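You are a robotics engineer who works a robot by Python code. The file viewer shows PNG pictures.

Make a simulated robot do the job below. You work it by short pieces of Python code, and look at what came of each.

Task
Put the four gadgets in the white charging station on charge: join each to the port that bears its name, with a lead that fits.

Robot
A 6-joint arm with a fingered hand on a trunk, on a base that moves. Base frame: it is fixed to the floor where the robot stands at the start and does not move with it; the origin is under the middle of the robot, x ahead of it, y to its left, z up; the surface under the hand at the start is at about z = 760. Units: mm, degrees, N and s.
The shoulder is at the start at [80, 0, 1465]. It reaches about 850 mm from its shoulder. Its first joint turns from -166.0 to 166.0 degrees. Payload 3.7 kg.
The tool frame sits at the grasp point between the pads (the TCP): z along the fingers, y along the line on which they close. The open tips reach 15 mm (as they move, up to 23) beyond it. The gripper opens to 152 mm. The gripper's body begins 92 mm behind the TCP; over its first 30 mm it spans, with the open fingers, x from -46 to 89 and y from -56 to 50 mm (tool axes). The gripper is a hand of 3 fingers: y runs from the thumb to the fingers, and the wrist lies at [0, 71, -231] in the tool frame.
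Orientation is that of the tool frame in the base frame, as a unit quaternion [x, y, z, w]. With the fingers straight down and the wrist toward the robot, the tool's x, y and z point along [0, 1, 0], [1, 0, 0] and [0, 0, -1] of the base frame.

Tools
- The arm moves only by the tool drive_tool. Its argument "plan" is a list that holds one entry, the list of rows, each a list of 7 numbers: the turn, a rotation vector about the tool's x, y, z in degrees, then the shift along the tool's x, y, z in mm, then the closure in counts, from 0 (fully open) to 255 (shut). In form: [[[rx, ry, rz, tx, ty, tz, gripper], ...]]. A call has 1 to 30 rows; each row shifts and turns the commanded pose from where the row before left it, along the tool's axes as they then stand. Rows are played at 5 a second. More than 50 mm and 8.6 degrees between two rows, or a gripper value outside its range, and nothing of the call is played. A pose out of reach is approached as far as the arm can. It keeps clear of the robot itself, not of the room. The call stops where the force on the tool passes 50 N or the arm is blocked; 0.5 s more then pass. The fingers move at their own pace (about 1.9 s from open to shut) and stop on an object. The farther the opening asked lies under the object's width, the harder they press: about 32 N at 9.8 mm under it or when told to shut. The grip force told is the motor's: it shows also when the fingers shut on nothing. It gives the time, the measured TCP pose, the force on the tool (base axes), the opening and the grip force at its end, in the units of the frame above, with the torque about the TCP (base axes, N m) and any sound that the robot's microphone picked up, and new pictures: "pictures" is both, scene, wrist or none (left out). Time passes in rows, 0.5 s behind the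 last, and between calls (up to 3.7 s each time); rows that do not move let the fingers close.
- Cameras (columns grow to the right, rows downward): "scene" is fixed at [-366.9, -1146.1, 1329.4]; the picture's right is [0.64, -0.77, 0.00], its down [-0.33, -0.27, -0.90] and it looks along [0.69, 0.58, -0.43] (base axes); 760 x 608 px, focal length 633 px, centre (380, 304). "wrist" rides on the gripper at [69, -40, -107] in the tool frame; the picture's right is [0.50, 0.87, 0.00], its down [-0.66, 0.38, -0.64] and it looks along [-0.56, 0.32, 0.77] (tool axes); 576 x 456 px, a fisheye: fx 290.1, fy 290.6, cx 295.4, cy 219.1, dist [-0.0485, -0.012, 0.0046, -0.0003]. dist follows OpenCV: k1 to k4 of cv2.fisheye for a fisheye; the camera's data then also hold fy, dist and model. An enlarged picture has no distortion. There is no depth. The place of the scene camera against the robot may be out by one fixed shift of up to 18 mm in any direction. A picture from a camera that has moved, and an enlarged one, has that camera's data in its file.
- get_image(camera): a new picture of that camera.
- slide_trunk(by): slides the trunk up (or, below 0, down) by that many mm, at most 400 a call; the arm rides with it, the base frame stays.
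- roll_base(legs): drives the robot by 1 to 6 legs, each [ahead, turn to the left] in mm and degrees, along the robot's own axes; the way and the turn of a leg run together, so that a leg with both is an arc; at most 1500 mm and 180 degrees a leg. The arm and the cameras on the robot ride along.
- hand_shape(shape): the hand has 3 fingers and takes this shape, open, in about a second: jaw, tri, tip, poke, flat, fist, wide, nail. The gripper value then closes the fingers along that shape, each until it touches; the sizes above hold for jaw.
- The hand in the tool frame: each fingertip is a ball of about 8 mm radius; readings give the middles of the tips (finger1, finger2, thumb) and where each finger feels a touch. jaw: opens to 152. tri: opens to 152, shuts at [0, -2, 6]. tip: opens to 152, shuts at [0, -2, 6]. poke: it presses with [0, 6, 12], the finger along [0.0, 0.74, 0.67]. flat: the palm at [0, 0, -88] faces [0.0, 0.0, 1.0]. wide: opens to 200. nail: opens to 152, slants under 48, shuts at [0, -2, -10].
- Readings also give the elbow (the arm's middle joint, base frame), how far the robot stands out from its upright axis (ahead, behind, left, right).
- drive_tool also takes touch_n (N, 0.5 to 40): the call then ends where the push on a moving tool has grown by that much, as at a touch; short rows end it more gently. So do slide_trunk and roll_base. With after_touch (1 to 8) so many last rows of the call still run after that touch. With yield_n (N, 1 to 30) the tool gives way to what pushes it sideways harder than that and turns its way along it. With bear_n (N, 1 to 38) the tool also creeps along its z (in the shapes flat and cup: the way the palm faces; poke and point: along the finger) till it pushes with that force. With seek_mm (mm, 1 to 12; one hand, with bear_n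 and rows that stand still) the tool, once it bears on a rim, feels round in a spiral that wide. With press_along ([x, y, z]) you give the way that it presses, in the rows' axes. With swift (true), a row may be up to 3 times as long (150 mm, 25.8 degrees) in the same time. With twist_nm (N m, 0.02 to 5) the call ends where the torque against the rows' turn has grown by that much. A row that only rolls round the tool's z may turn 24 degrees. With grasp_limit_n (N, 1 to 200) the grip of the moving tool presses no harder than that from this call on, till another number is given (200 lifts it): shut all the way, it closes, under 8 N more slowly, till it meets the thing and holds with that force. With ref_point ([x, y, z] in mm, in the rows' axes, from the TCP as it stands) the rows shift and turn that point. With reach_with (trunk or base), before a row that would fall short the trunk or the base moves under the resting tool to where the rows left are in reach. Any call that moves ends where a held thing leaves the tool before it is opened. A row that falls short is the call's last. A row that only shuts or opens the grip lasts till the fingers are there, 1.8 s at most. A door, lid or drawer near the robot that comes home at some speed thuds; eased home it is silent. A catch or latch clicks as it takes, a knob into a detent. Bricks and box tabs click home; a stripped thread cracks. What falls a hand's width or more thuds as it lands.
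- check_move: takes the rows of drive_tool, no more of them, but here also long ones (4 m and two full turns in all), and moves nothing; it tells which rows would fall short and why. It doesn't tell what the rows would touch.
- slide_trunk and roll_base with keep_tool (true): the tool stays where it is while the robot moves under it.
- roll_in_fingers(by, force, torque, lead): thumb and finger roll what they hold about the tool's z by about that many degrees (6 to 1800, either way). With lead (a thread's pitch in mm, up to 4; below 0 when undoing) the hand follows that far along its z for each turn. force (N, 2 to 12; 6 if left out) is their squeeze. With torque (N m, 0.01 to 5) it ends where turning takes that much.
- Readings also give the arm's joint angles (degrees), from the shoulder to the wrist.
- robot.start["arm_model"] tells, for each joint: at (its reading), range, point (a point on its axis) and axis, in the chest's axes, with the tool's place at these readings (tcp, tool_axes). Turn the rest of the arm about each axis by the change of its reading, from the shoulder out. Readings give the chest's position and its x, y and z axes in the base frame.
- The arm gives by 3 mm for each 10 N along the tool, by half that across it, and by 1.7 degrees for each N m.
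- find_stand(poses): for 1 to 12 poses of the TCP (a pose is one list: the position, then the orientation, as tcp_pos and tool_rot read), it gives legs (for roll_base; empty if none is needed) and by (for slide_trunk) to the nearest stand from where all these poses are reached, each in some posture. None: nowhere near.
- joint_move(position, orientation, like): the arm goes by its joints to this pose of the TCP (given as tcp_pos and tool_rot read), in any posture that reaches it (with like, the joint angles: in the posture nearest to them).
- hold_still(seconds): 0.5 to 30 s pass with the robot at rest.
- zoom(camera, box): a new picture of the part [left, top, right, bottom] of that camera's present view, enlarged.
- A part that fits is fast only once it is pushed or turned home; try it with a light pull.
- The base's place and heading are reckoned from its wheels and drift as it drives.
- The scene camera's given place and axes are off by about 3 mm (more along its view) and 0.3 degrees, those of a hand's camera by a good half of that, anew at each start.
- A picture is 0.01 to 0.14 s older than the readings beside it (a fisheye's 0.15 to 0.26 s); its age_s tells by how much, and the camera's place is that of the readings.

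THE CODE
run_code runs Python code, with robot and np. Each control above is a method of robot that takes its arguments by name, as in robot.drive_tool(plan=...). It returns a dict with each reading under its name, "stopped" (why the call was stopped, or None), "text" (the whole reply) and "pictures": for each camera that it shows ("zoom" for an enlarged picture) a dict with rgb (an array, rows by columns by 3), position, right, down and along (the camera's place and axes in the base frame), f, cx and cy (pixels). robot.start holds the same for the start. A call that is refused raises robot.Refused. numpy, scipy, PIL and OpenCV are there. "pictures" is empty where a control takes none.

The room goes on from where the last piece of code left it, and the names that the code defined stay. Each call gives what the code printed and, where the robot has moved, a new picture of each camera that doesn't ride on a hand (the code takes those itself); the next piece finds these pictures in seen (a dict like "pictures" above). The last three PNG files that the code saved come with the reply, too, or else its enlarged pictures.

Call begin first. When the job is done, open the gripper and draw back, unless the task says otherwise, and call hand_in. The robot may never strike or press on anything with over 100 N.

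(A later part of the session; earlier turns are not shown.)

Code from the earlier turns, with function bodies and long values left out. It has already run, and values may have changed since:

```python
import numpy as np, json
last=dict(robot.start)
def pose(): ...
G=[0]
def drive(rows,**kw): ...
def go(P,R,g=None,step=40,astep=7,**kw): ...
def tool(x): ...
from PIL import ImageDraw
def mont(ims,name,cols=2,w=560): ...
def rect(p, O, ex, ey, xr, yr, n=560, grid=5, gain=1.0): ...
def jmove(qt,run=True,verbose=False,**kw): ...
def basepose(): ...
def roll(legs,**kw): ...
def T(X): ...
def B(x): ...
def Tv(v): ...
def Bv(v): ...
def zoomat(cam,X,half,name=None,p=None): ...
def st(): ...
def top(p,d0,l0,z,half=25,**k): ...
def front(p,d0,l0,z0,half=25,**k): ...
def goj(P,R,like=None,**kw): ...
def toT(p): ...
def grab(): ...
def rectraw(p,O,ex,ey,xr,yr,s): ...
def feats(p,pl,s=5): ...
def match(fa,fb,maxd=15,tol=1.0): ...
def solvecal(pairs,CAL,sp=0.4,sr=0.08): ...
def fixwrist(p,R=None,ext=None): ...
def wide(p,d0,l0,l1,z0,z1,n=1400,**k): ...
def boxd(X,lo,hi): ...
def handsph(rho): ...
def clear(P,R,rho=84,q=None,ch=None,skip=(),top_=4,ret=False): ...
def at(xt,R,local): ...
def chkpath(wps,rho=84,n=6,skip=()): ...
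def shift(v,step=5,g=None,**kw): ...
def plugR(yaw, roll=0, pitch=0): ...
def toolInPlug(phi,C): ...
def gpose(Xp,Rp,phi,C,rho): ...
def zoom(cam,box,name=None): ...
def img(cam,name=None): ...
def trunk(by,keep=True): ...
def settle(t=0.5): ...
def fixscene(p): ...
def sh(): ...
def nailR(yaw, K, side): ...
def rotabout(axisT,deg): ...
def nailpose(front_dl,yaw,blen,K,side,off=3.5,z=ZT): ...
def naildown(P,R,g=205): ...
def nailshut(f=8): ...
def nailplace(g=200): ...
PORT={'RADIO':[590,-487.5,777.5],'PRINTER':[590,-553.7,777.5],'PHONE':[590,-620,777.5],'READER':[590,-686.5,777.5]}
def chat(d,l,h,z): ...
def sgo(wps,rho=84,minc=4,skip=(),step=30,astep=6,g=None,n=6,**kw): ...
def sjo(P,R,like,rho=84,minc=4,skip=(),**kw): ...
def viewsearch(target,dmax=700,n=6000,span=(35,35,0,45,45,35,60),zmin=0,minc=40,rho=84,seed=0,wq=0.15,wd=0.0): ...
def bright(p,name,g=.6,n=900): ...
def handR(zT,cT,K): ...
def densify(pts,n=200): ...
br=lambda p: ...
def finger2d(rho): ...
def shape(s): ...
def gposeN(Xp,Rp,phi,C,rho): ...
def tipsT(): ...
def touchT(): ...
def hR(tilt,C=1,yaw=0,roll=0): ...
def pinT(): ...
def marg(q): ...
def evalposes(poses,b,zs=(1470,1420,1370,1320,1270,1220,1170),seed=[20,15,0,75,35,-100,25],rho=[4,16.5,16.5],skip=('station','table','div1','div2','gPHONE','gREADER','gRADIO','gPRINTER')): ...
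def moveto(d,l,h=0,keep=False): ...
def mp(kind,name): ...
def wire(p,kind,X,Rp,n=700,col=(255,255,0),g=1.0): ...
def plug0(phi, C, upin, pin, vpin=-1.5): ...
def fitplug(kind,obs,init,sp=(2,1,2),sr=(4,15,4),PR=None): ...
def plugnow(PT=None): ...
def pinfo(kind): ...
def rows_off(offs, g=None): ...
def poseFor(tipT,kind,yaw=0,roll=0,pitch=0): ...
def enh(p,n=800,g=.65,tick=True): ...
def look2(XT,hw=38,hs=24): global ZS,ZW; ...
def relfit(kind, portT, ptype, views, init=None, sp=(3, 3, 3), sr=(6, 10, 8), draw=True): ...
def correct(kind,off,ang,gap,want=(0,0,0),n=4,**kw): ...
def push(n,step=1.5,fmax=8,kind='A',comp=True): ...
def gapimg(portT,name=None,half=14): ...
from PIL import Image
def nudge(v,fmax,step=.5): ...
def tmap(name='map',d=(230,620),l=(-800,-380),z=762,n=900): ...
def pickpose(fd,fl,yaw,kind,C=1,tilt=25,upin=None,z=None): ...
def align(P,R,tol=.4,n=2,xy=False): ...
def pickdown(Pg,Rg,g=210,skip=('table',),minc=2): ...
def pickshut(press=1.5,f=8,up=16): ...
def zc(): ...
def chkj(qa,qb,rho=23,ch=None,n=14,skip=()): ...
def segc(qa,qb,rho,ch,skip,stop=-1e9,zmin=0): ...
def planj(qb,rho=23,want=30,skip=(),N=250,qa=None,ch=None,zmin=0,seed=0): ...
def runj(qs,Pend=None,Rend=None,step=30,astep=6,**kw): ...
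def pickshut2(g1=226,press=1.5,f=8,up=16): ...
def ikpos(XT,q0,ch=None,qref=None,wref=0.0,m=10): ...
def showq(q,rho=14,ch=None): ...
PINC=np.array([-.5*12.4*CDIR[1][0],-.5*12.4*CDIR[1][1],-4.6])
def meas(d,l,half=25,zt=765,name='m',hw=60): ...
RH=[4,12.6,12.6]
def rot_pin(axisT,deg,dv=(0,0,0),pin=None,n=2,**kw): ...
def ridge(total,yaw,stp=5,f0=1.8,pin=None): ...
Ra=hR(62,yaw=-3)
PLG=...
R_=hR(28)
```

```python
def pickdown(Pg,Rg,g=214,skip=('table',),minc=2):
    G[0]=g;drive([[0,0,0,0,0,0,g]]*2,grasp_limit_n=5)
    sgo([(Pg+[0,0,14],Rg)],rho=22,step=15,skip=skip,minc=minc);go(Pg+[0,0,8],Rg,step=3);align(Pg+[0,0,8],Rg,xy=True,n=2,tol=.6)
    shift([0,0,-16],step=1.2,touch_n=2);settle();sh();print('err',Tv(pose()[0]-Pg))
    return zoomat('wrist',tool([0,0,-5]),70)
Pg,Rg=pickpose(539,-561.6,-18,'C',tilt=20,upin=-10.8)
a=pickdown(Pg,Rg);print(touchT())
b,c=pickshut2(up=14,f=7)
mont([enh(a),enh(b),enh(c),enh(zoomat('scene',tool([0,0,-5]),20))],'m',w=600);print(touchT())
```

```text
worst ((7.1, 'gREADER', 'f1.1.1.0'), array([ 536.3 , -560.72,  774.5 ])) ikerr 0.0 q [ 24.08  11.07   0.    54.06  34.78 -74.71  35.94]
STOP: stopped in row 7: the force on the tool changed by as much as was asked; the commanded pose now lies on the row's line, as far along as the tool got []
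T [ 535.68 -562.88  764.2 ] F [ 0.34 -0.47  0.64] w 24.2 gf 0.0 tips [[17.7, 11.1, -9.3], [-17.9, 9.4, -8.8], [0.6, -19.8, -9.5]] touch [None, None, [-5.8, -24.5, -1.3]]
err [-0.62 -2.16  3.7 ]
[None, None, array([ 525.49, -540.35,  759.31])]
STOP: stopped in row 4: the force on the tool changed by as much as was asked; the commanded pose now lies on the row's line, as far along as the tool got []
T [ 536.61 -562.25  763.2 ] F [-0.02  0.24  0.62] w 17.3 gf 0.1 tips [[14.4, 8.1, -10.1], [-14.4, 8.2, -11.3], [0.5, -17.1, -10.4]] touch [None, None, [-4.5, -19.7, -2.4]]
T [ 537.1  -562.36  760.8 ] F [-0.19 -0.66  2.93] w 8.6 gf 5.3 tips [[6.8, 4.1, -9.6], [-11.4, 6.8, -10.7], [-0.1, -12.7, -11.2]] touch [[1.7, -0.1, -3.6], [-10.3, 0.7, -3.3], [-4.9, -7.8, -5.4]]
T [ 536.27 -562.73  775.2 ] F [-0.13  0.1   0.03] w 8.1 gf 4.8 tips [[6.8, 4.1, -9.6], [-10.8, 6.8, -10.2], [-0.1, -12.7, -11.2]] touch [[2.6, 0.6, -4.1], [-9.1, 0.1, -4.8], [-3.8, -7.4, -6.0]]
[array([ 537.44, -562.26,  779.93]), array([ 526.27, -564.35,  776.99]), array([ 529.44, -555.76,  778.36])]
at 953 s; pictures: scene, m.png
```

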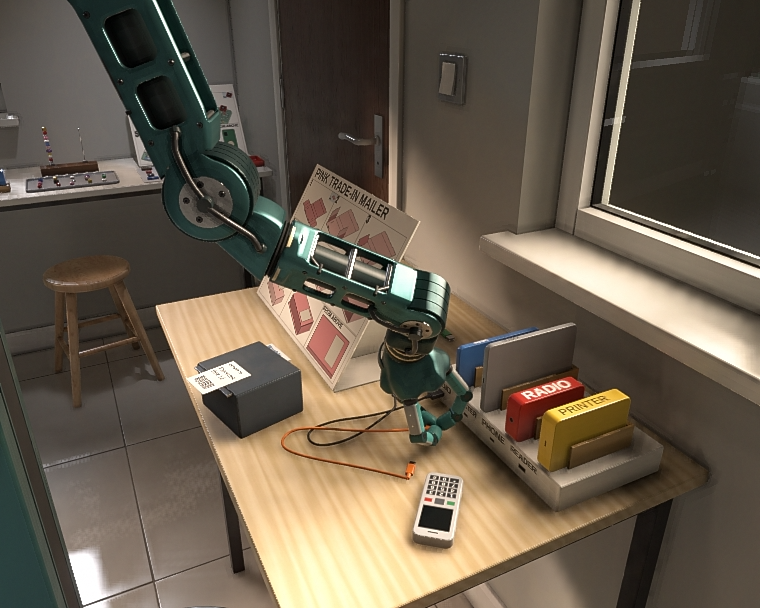

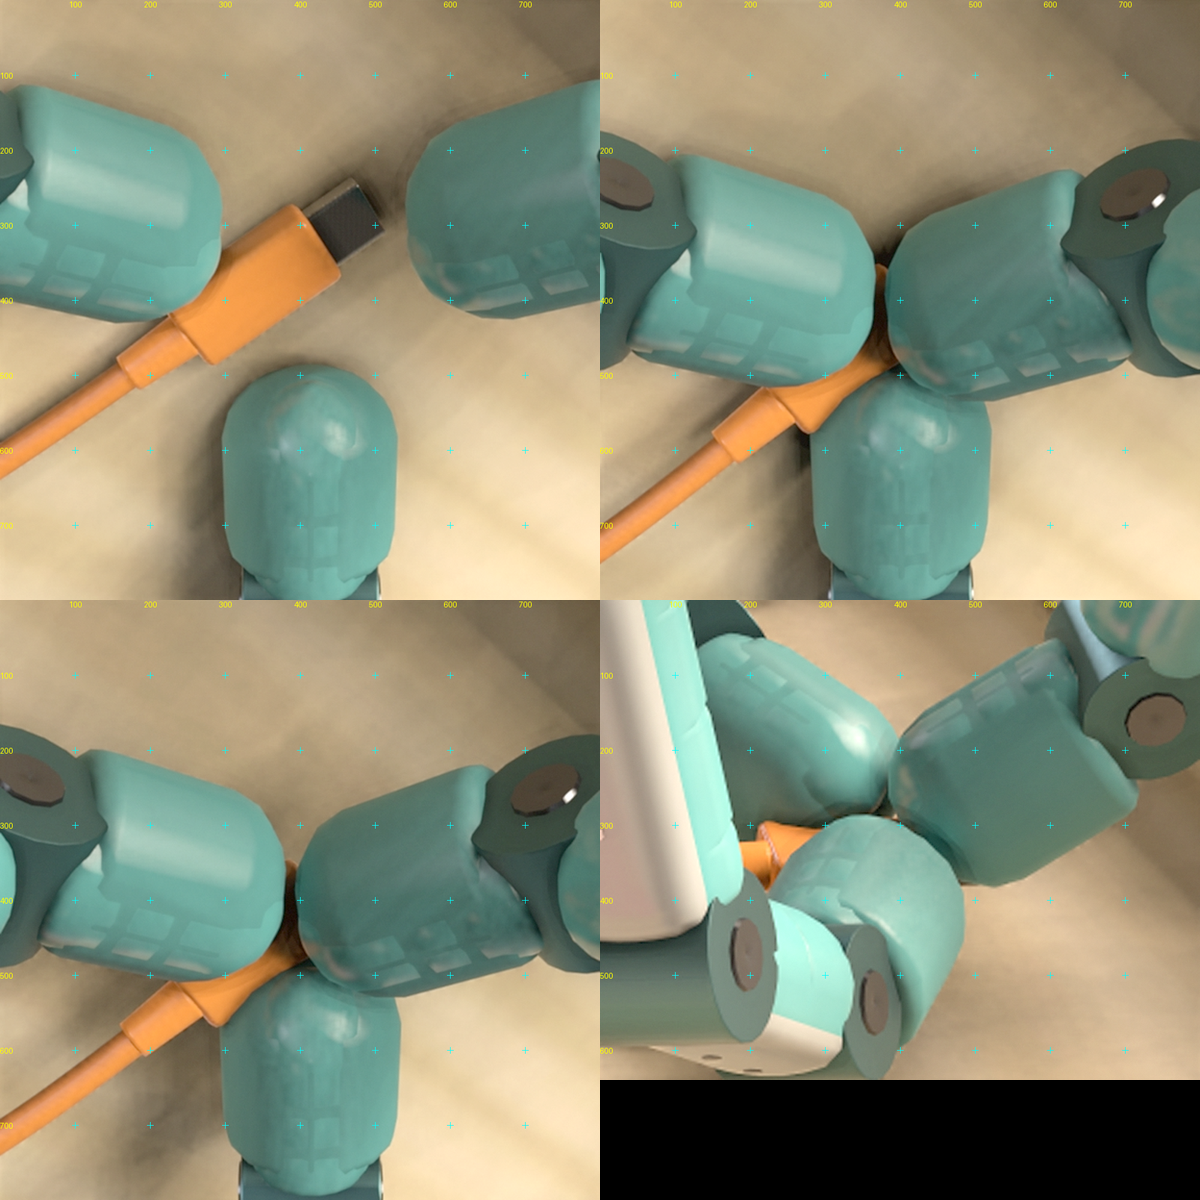

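```python
def toridge(yaw=-6,tilt=25,d=621,C=1):
    R_=hR(tilt,C,yaw=yaw);x=T(tool(PINC))
    sgo([(at([x[0]-5,x[1],max(x[2],800)],pose()[1],PINC),pose()[1]),(at([520,-520,897],R_,PINC),R_),(at([d,-520.8,891],R_,PINC),R_)],rho=RH,step=15,astep=3,skip=('table',))
    go(at([d,-520.8,884],R_,PINC),R_,step=3);align(at([d,-520.8,884],R_,PINC),R_,xy=True)
    shift([0,0,-10],step=.7,touch_n=1.2);settle();sh();print('pinch',T(tool(PINC)))
RH=[7,12.6,12.6]
toridge()
drive([[0,0,0,0,0,0,255]]*2,grasp_limit_n=2);settle();sh()
ridge(20,-6,f0=3)
look2([622,-520.5,878],50,20)
```

```text
worst ((10.2, 'gPHONE', 'f2.0.0.0'), array([ 628.52, -521.59,  889.45])) ikerr 0.0 q [ 15.28  16.6    0.    71.66  33.74 -91.59  43.49]
STOP: stopped in row 14: the force on the tool changed by as much as was asked; the commanded pose now lies on the row's line, as far along as the tool got []
T [ 629.81 -522.29  874.9 ] F [0.22 0.07 0.51] w 8.2 gf 5.0 tips [[6.8, 4.1, -9.6], [-10.8, 6.8, -11.8], [-0.1, -12.7, -11.2]] touch [[0.9, 2.6, -3.9], [-9.0, 0.0, -5.3], [-4.2, -8.0, -5.6]]
pinch [ 622.28 -521.5   876.42]
T [ 629.68 -522.24  874.8 ] F [ 0.3  -0.06  0.67] w 8.8 gf 2.4 tips [[6.8, 3.6, -10.9], [-10.7, 6.5, -12.0], [-0.1, -12.7, -11.2]] touch [[3.3, -1.5, -4.4], [-9.1, -0.4, -6.5], [-4.9, -8.1, -7.5]]
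30 [ 622.01 -521.36  876.16] F [-0.58  0.19  1.27] 7.9 2.3 [[1.6, 0.2, -2.8], [-9.1, -0.2, -5.8], [-5.5, -7.8, -7.3]]
35 [ 621.37 -521.5   877.02] F [ 0.25 -0.11  2.93] 8.2 1.7 [[1.3, 0.6, -2.5], [-9.1, -0.1, -7.8], [-3.9, -7.6, -7.5]]
40 [ 622.5  -521.54  876.84] F [-0.6  -0.08  2.67] 8.0 2.0 [None, [-9.0, 0.9, -8.2], [-4.1, -8.3, -7.6]]
45 [ 621.84 -520.91  876.67] F [-0.44  0.06  2.6 ] 7.9 2.1 [None, [-8.5, 0.9, -7.6], [-3.9, -7.9, -8.0]]
at 972 s; pictures: scene, zw.png, zs.png
```

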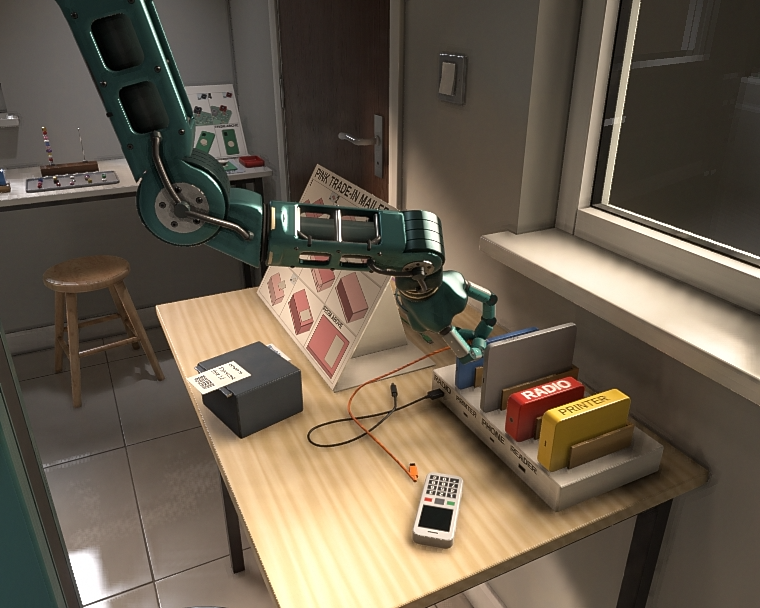

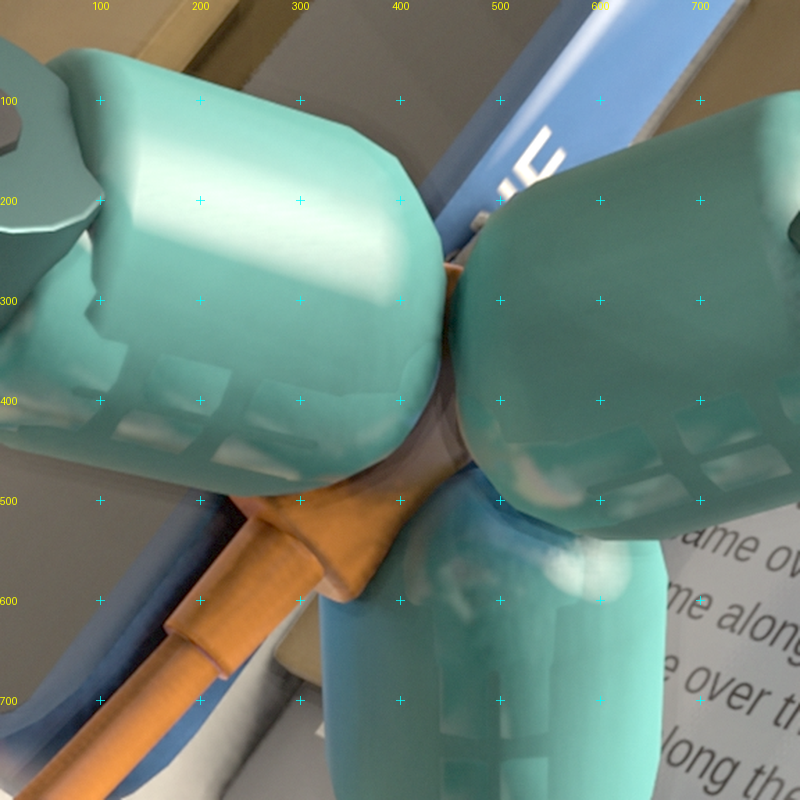

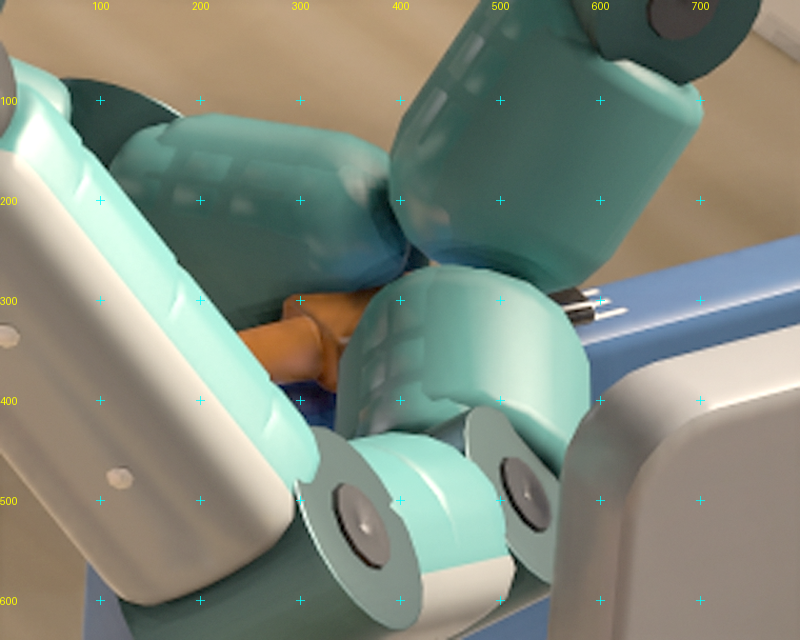

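```python
ridge(25,-6,f0=4)
XT=T(tool(PINC))+[2,0,0];ims=[enh(zoomat('wrist',B(XT),50)),enh(zoomat('scene',B(XT),20))]
drive([[0,0,0,0,0,0,255]]*3,grasp_limit_n=10);settle();sh()
shift([0,0,16],step=2);settle();sh()
XT=T(tool(PINC))+[2,0,0];ims+=[enh(zoomat('wrist',B(XT),50)),enh(zoomat('scene',B(XT),20))]
mont(ims,'m',w=700)
```

```text
50 [ 622.33 -520.97  876.6 ] F [0.43 0.26 2.44] 8.0 2.5 [None, [-9.1, 0.7, -7.4], [-3.5, -8.1, -8.8]]
55 [ 622.77 -521.07  876.25] F [-0.27  0.25  4.41] 8.2 1.8 [None, [-9.0, 1.5, -7.8], [-5.2, -8.2, -8.1]]
60 [ 622.67 -520.83  876.53] F [0.39 0.3  4.56] 8.2 2.2 [None, [-8.9, 0.8, -7.5], [-4.1, -8.8, -9.5]]
65 [ 621.41 -520.59  876.71] F [-0.09  0.38  5.26] 8.2 1.4 [None, [-8.7, 1.6, -9.2], [-4.1, -7.9, -9.9]]
70 [ 622.43 -521.42  875.34] F [0.44 0.07 3.92] 8.1 1.2 [None, [-9.6, 1.5, -8.9], [-4.1, -7.8, -10.0]]
T [ 628.65 -522.14  879.5 ] F [0.18 0.14 3.93] w 7.1 gf 9.4 tips [[2.9, 1.6, -12.7], [-11.3, 7.0, -9.2], [0.4, -13.4, -9.5]] touch [[-1.8, -1.5, -6.7], [-8.2, 1.2, -6.8], [-3.3, -7.8, -7.4]]
T [ 628.61 -522.05  894.5 ] F [ 0.16 -0.14  0.26] w 6.3 gf 6.8 tips [[2.9, 1.6, -12.7], [-10.1, 5.9, -9.8], [0.4, -13.4, -9.5]] touch [None, [-9.2, 0.3, -8.0], [-3.1, -8.4, -8.3]]
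at 982 s; pictures: scene, m.png
```

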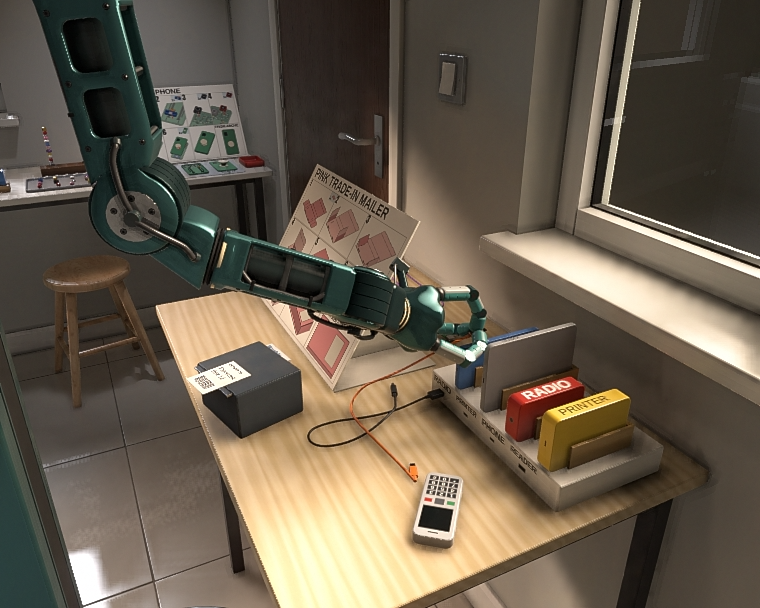

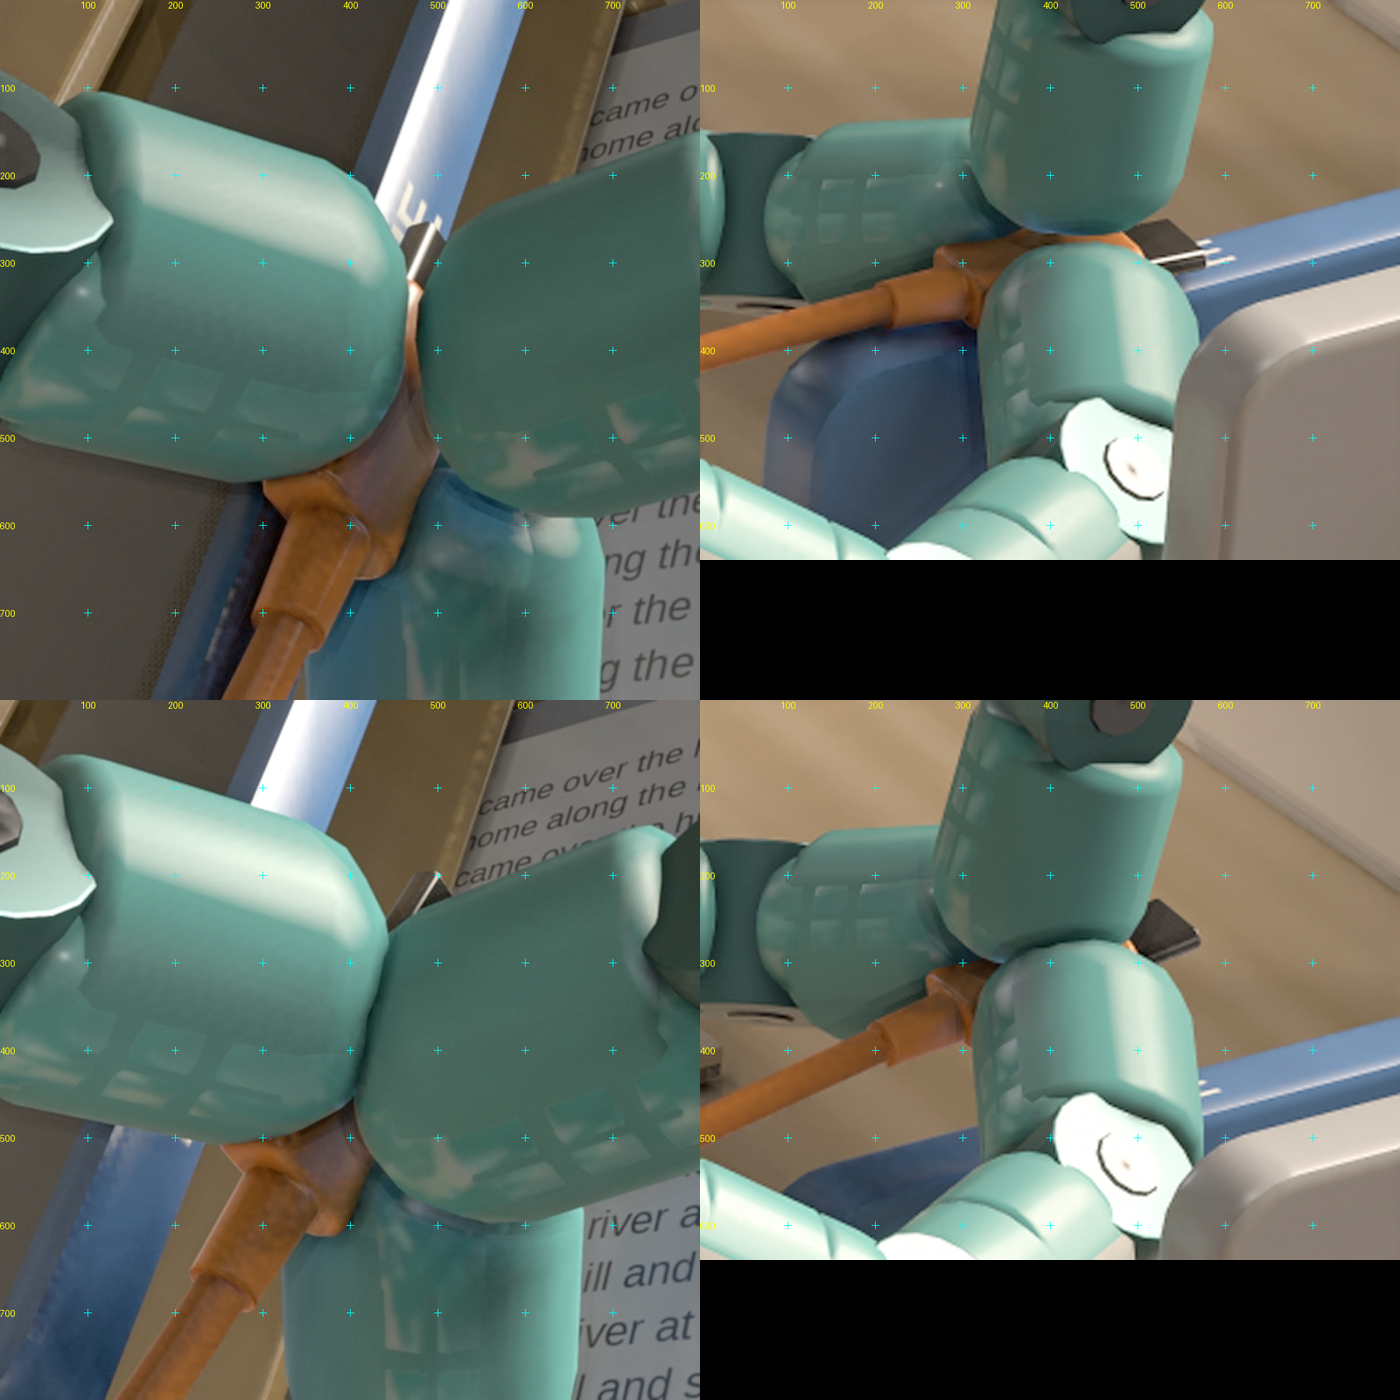

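```python
RH=[4,12.4,12.6]
Ra=hR(64,yaw=-3);R_=hR(59)
sgo([(at([550,-530,892],Ra,PINC),Ra),(at([545,-553.7,800],R_,PINC),R_),(at([565,-553.7,778],R_,PINC),R_)],rho=RH,step=14,astep=3,minc=1)
align(at([565,-553.7,777.5],R_,PINC),R_,n=1);sh();st()
look2([582,-553.7,777.5],45,22)
```

```text
worst ((5.6, 'table', 'f3.0.1.0'), array([ 572.14, -553.7 ,  780.95])) ikerr 0.0 q [ 33.52  11.83   0.    30.44  63.24 -55.35 -35.78]
T [ 572.04 -553.81  781.5 ] F [-0.37  0.11  0.32] w 6.3 gf 7.3 tips [[2.9, 1.6, -12.7], [-10.1, 5.9, -9.8], [0.4, -13.4, -9.5]] touch [None, [-9.8, 1.7, -7.4], [-2.9, -8.4, -7.5]]
T [ 572.04 -553.81  781.5 ] zdir [ 0.86  0.   -0.51] ydir [ 0.26 -0.87  0.43] F [0.38 0.39 0.7 ] w 6.3 gf 7.3 q [33.5, 12.3, 0.0, 29.7, 63.5, -55.4, -36.1]
at 987 s; pictures: scene, zw.png, zs.png
```

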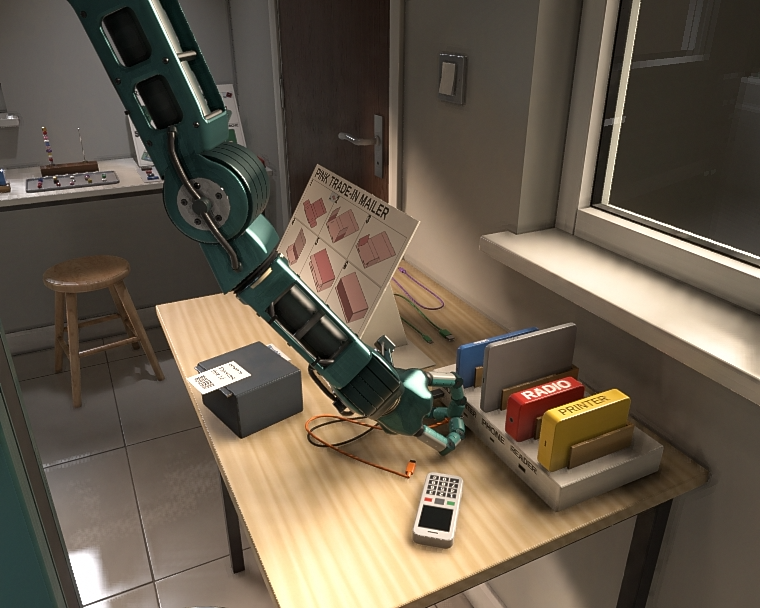

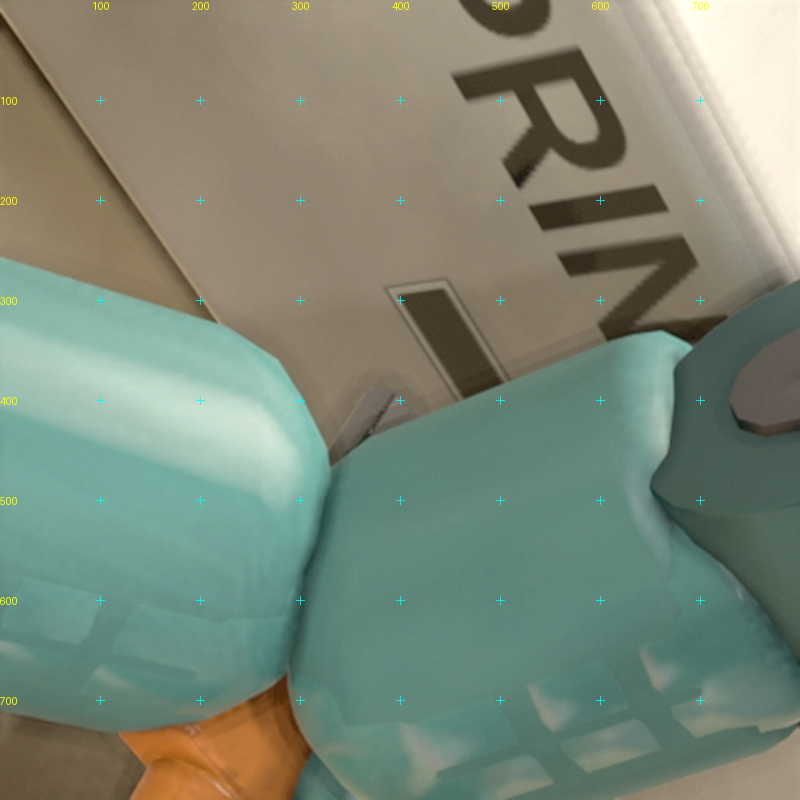

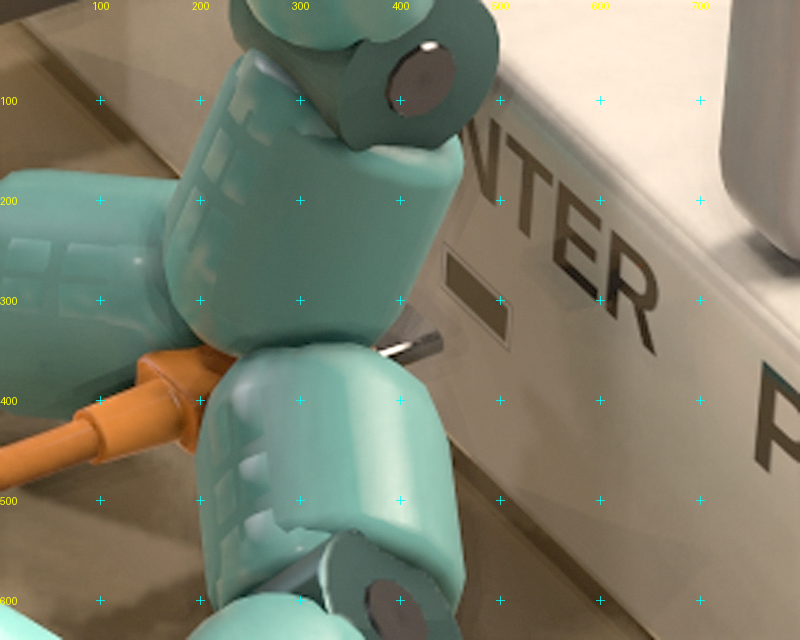

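```python
PLG=plug0(58,1,-11,PINC,1.5)
PLG,off,ang=relfit('C',PORT['PRINTER'],'C',[(ZW,dict(tl=(443,288),bl=(399,292)),{'tip_tl':(398,392),'tip_bl':(369,392),'br_bl':(120,733)}),
 (ZS,dict(tl=(447,251),bl=(446,283),tr=(508,311),br=(507,342)),{'tip_tr':(443,332),'tip_br':(443,352),'br_tl':(138,354),'br_br':(195,452),'relief':(88,436)})])
print('phi',np.degrees(np.arcsin(PLG[1][2,0])),'tip centres in plug frame',[(PLG[1].T@(np.array(t)-PLG[0])).round(1) for t in last['fingertips']])
```

```text
tip-port [-7.16 -0.79  0.47] yaw,pitch,roll [ 0.13  2.59 -2.82] maxres 7.2 camoff [array([ 2.68,  0.65, -1.33]), array([ 0.65,  0.72, -0.41])]
phi 56.46058416472421 tip centres in plug frame [array([-12.8,   0.1,  13.8]), array([-15.4,  -9.7,   4.1]), array([-15.5,  12.3,   4.6])]
at 987 s; pictures: m.png
```

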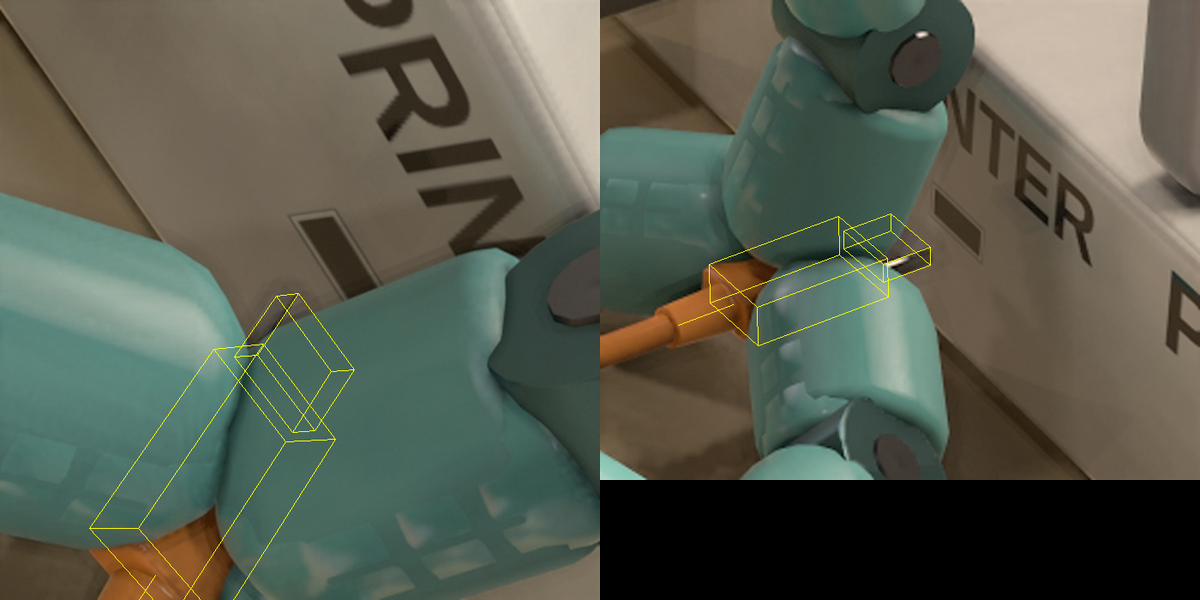

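```python
correct('C',off,ang,2.5,want=(0,1,-1));settle();sh();pinfo('C')
look2([586,-553.7,777.5],32,16)
```

```text
T [ 577.77 -552.68  779.8 ] F [-0.4  -0.08  0.14] w 6.3 gf 6.9 tips [[2.9, 1.6, -12.7], [-10.1, 5.9, -9.8], [0.4, -13.4, -9.5]] touch [None, [-8.7, 1.6, -7.7], [-2.9, -8.0, -7.8]]
tip [ 588.48 -553.32  776.01] yaw,pitch,roll [-0.25  1.28 -1.24]
at 989 s; pictures: scene, zw.png, zs.png
```

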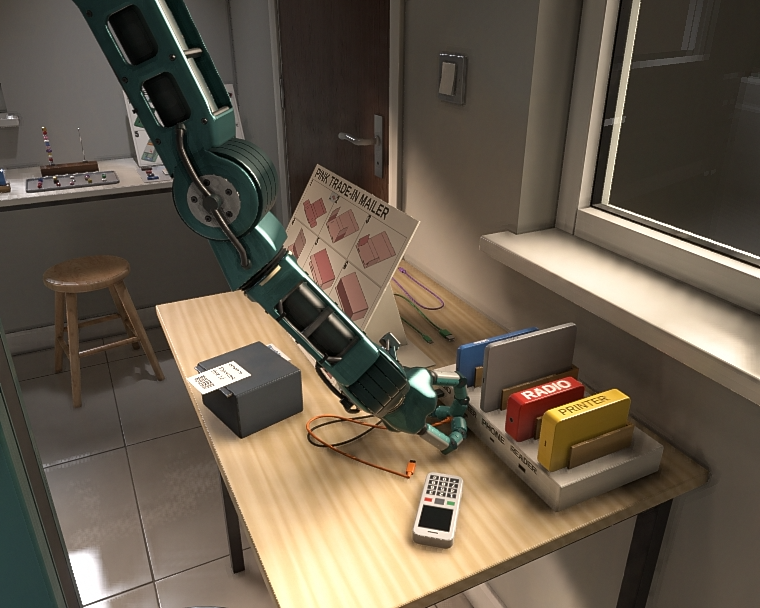

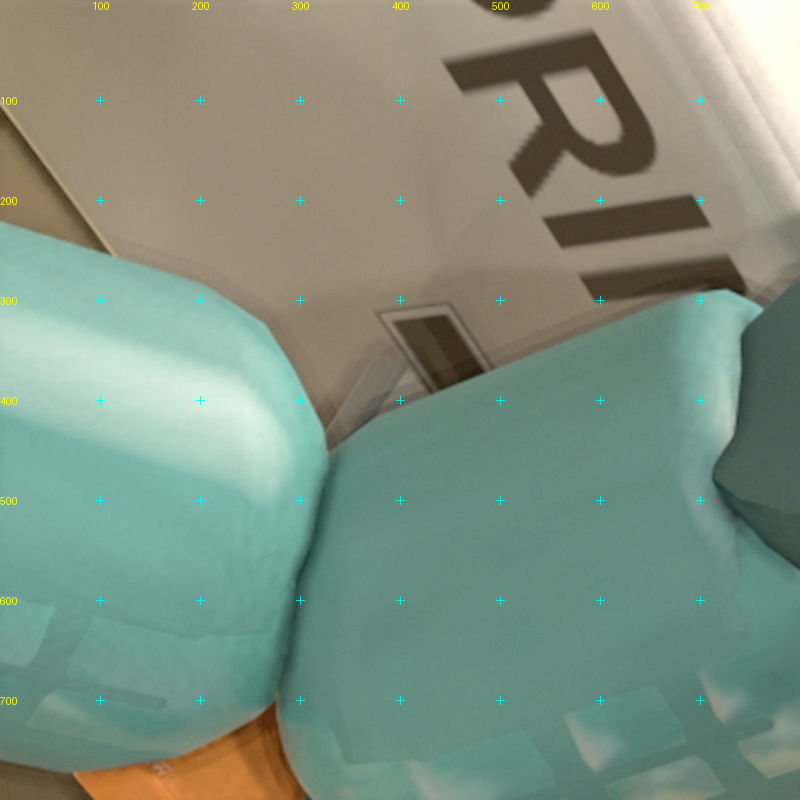

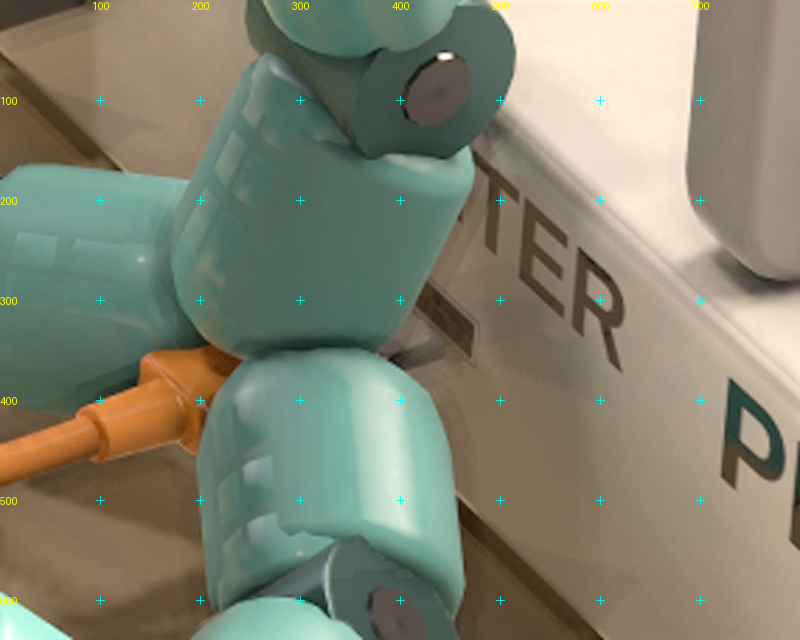

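```python
def crop(p,box,n=700,lo=1,hi=99):
    a=np.array(Image.fromarray(p['rgb']).resize((800,int(800*p['rgb'].shape[0]/p['rgb'].shape[1])),Image.LANCZOS)).astype(np.float32)[box[1]:box[3],box[0]:box[2]]
    l_,h_=np.percentile(a,lo),np.percentile(a,hi);I=Image.fromarray((255*np.clip((a-l_)/(h_-l_),0,1)).astype(np.uint8));k=n/I.width
    I=I.resize((n,int(I.height*k)),Image.BICUBIC);dr=ImageDraw.Draw(I,'RGBA')
    for x in range((box[0]//20+1)*20,box[2],20):
        dr.text(((x-box[0])*k-8,0),str(x),fill=(255,255,0,255))
        for y in range((box[1]//20+1)*20,box[3],20):
            u,v=(x-box[0])*k,(y-box[1])*k;dr.line([u-3,v,u+3,v],fill=(0,255,255,220));dr.line([u,v-3,u,v+3],fill=(0,255,255,220))
    for y in range((box[1]//20+1)*20,box[3],20): dr.text((0,(y-box[1])*k-5),str(y),fill=(255,255,0,255))
    return I
mont([crop(ZW,(310,280,510,470)),crop(ZS,(360,260,510,400))],'m',w=700)
```

```text
at 989 s; pictures: m.png
```

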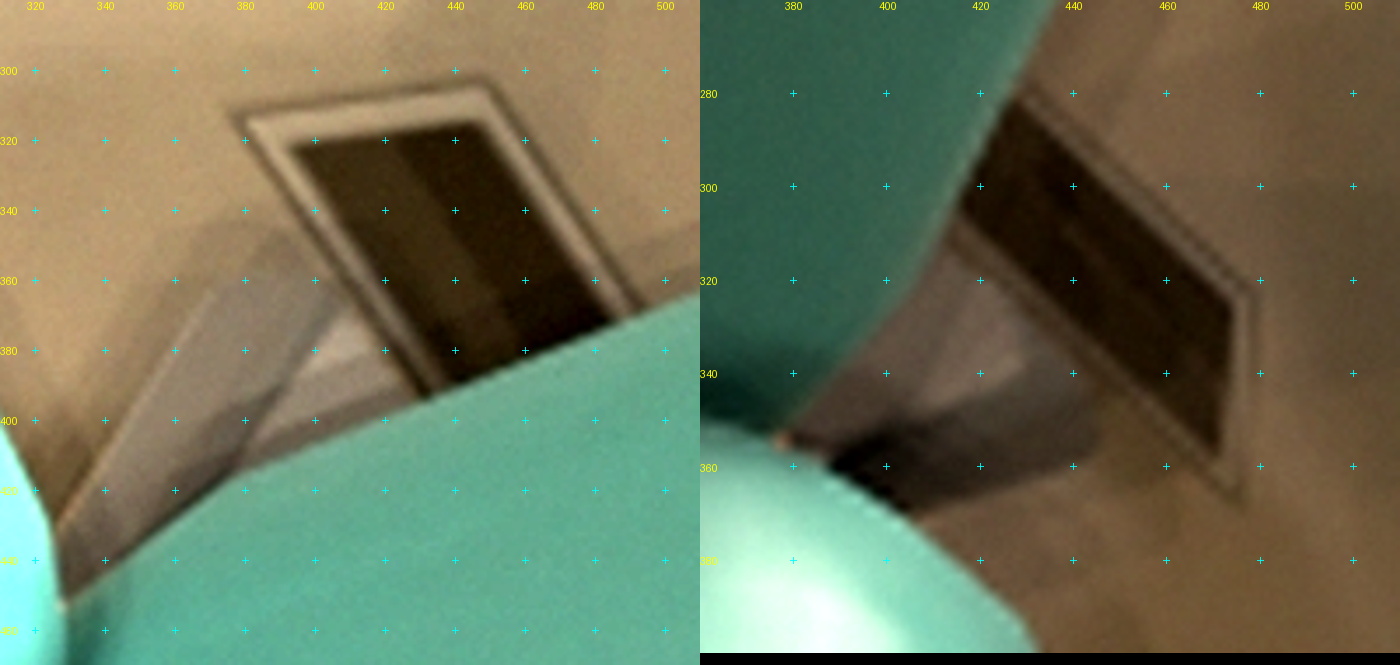

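```python
PLG,off,ang=relfit('C',PORT['PRINTER'],'C',[(ZW,dict(tl=(446,314),bl=(392,322)),{'tip_bl':(383,345),'L_bl':(326,431)}),
 (ZS,dict(tr=(474,325),br=(471,358)),{'tip_tr':(446,338),'tip_br':(445,359),'br_tl':(141,355),'br_br':(195,452),'relief':(90,434)})],sr=(3,3,3))
shift([0,-off[1],-off[2]],step=.4);settle();pinfo('C')
a,b=zoomat('wrist',B([586,-553.7,777.5]),32),zoomat('scene',B([586,-553.7,777.5]),16)
mont([crop(a,(310,280,510,470)),crop(b,(360,260,510,400))],'m2',w=700)
```

```text
tip-port [-2.02  0.15 -0.45] yaw,pitch,roll [-3.19  3.54 -0.1 ] maxres 4.6 camoff [array([-0.11,  3.07,  0.25]), array([ 0.96,  0.75, -0.52])]
tip [ 587.27 -554.41  777.15] yaw,pitch,roll [-3.19  3.54 -0.1 ]
at 991 s; pictures: scene, m.png, m2.png
```

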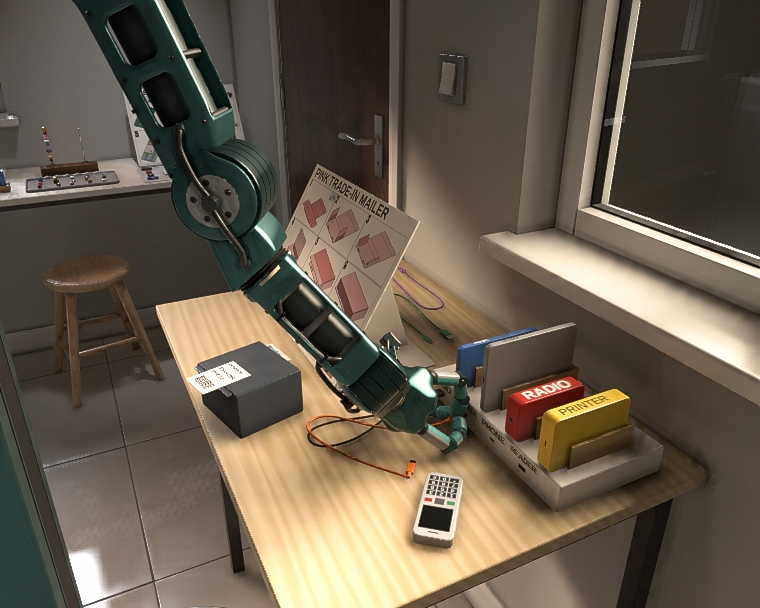

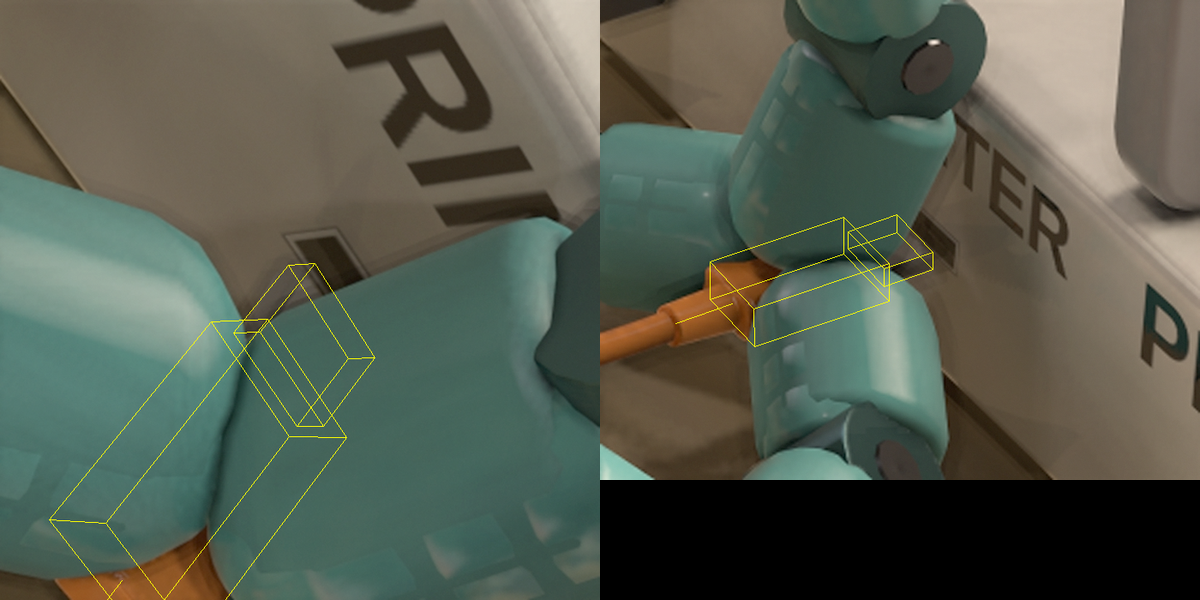

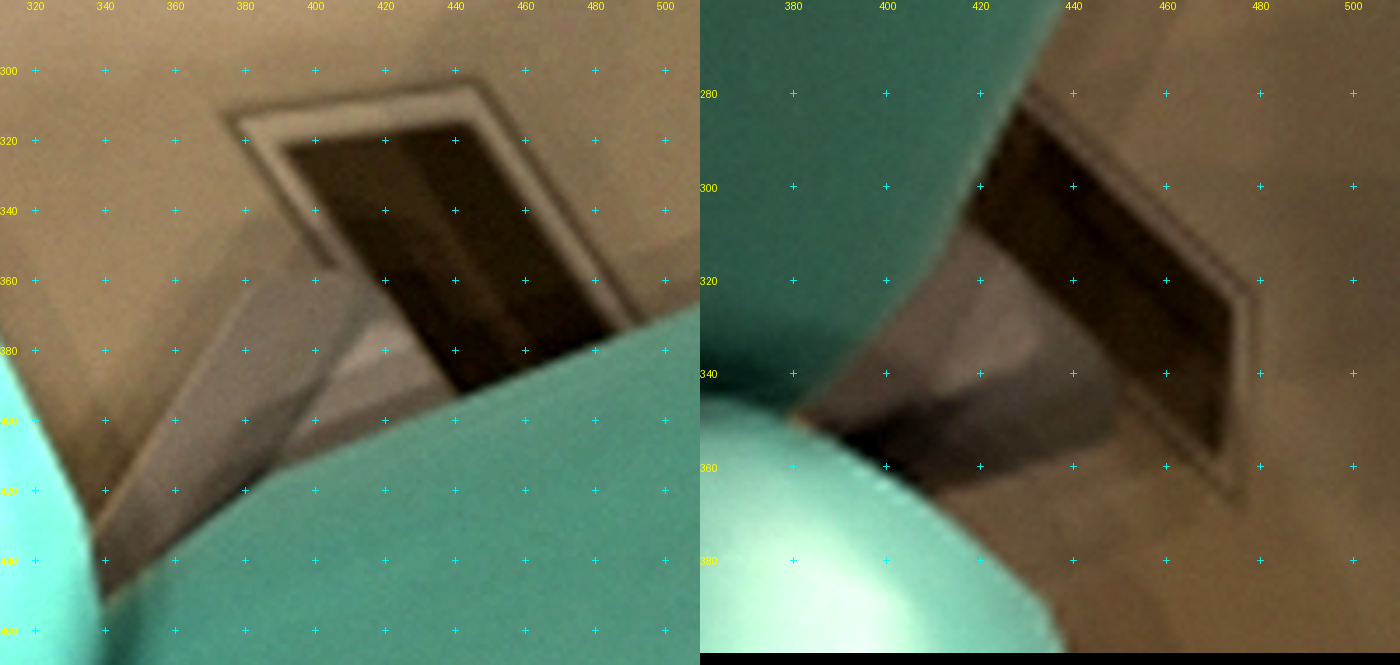

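```python
def creep(n,step=1.2,fmax=6,kind='C',comp=True):
    for i in range(n):
        F=Tv(last.get('mean force',last['wrist_force']))
        lat=np.clip(F[1:]*.2,-.4,.4)*(np.abs(F[1:])>.8) if comp else np.zeros(2)
        r=shift([step,*lat],step=.4,touch_n=fmax);h=r.get('heard');r=settle();h=h or r.get('heard')
        X,Rp=plugnow();F=Tv(last['mean force'])
        print(T(X+Rp@mp(kind,'tip')),'F',F,'w',last['grip_width'],'gf',last['grip_force'],last.get('touch'),h)
        if h: return h
        if F[0]<-fmax: break
creep(7,fmax=4)
look2([586,-553.7,777.5],32,16)
```

```text
[ 588.26 -555.17  778.25] F [0.02 0.11 0.24] w 6.4 gf 7.2 [[-1.6, -1.0, -7.3], [-9.3, 0.1, -7.7], [-3.4, -8.1, -8.0]] None
[ 589.6  -554.25  777.05] F [-1.54  0.27  0.39] w 7.1 gf 8.2 [[-3.0, -1.1, -7.3], [-8.2, 1.7, -8.6], [-2.7, -8.0, -8.2]] None
[ 591.09 -553.91  777.15] F [-2.33  0.07 -0.06] w 7.0 gf 9.9 [[-2.6, -1.3, -6.6], [-8.1, 1.3, -7.2], [-3.7, -7.0, -8.3]] None
[ 591.12 -555.42  777.55] F [-3.49 -0.08  0.06] w 7.1 gf 10.1 [[-2.7, -0.8, -8.7], [-7.4, 1.1, -7.7], [-2.7, -7.9, -6.7]] None
[ 591.81 -554.78  775.34] F [-5.99  0.35  0.44] w 7.4 gf 9.6 [[-0.8, -0.2, -7.7], [-7.9, 0.7, -7.1], [-3.0, -7.5, -6.7]] None
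at 999 s; pictures: scene, zw.png, zs.png
```

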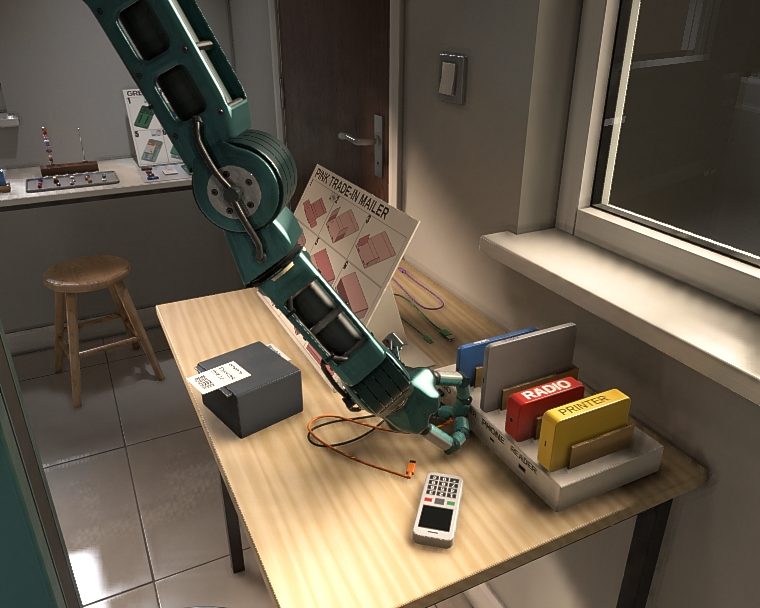

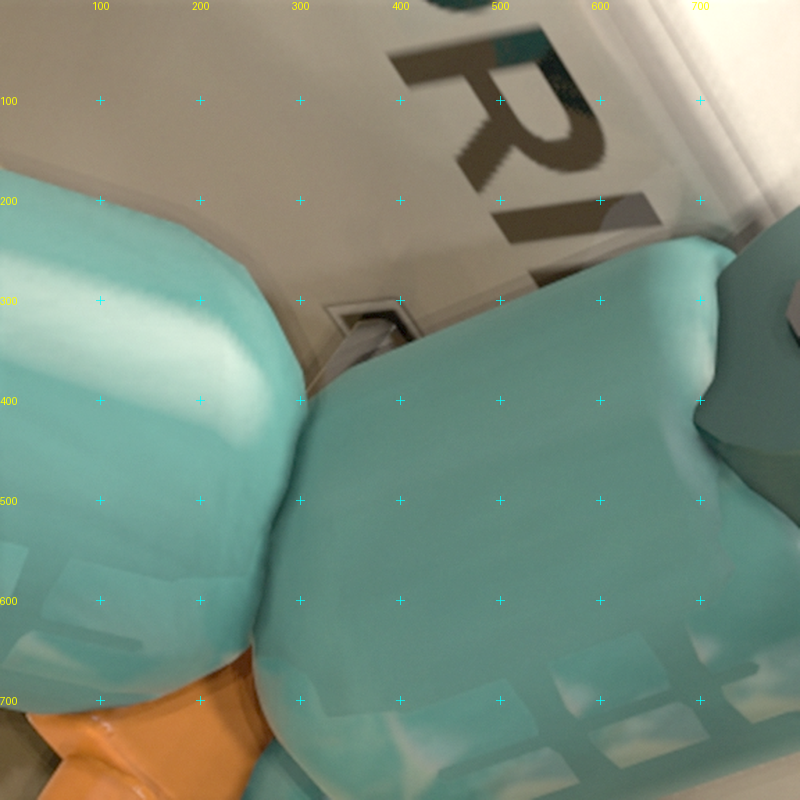

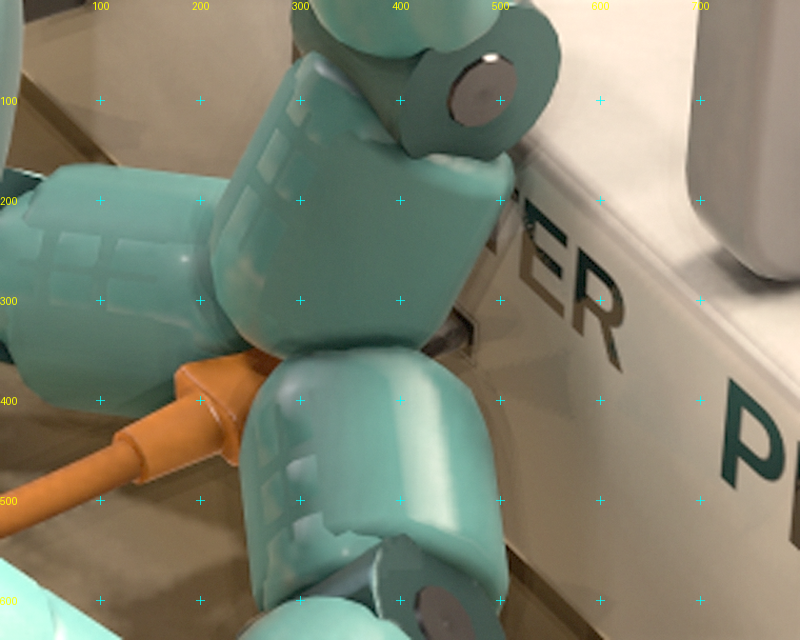

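```python
mont([crop(ZW,(280,270,460,430)),crop(ZS,(390,270,510,390))],'m2',w=700)
print(tipsT(),T(pose()[0]))
```

```text
[[ 571.11 -553.87  788.06]
 [ 569.13 -564.26  778.64]
 [ 568.76 -543.    779.41]] [ 581.61 -553.93  778.1 ]
at 999 s; pictures: m2.png
```

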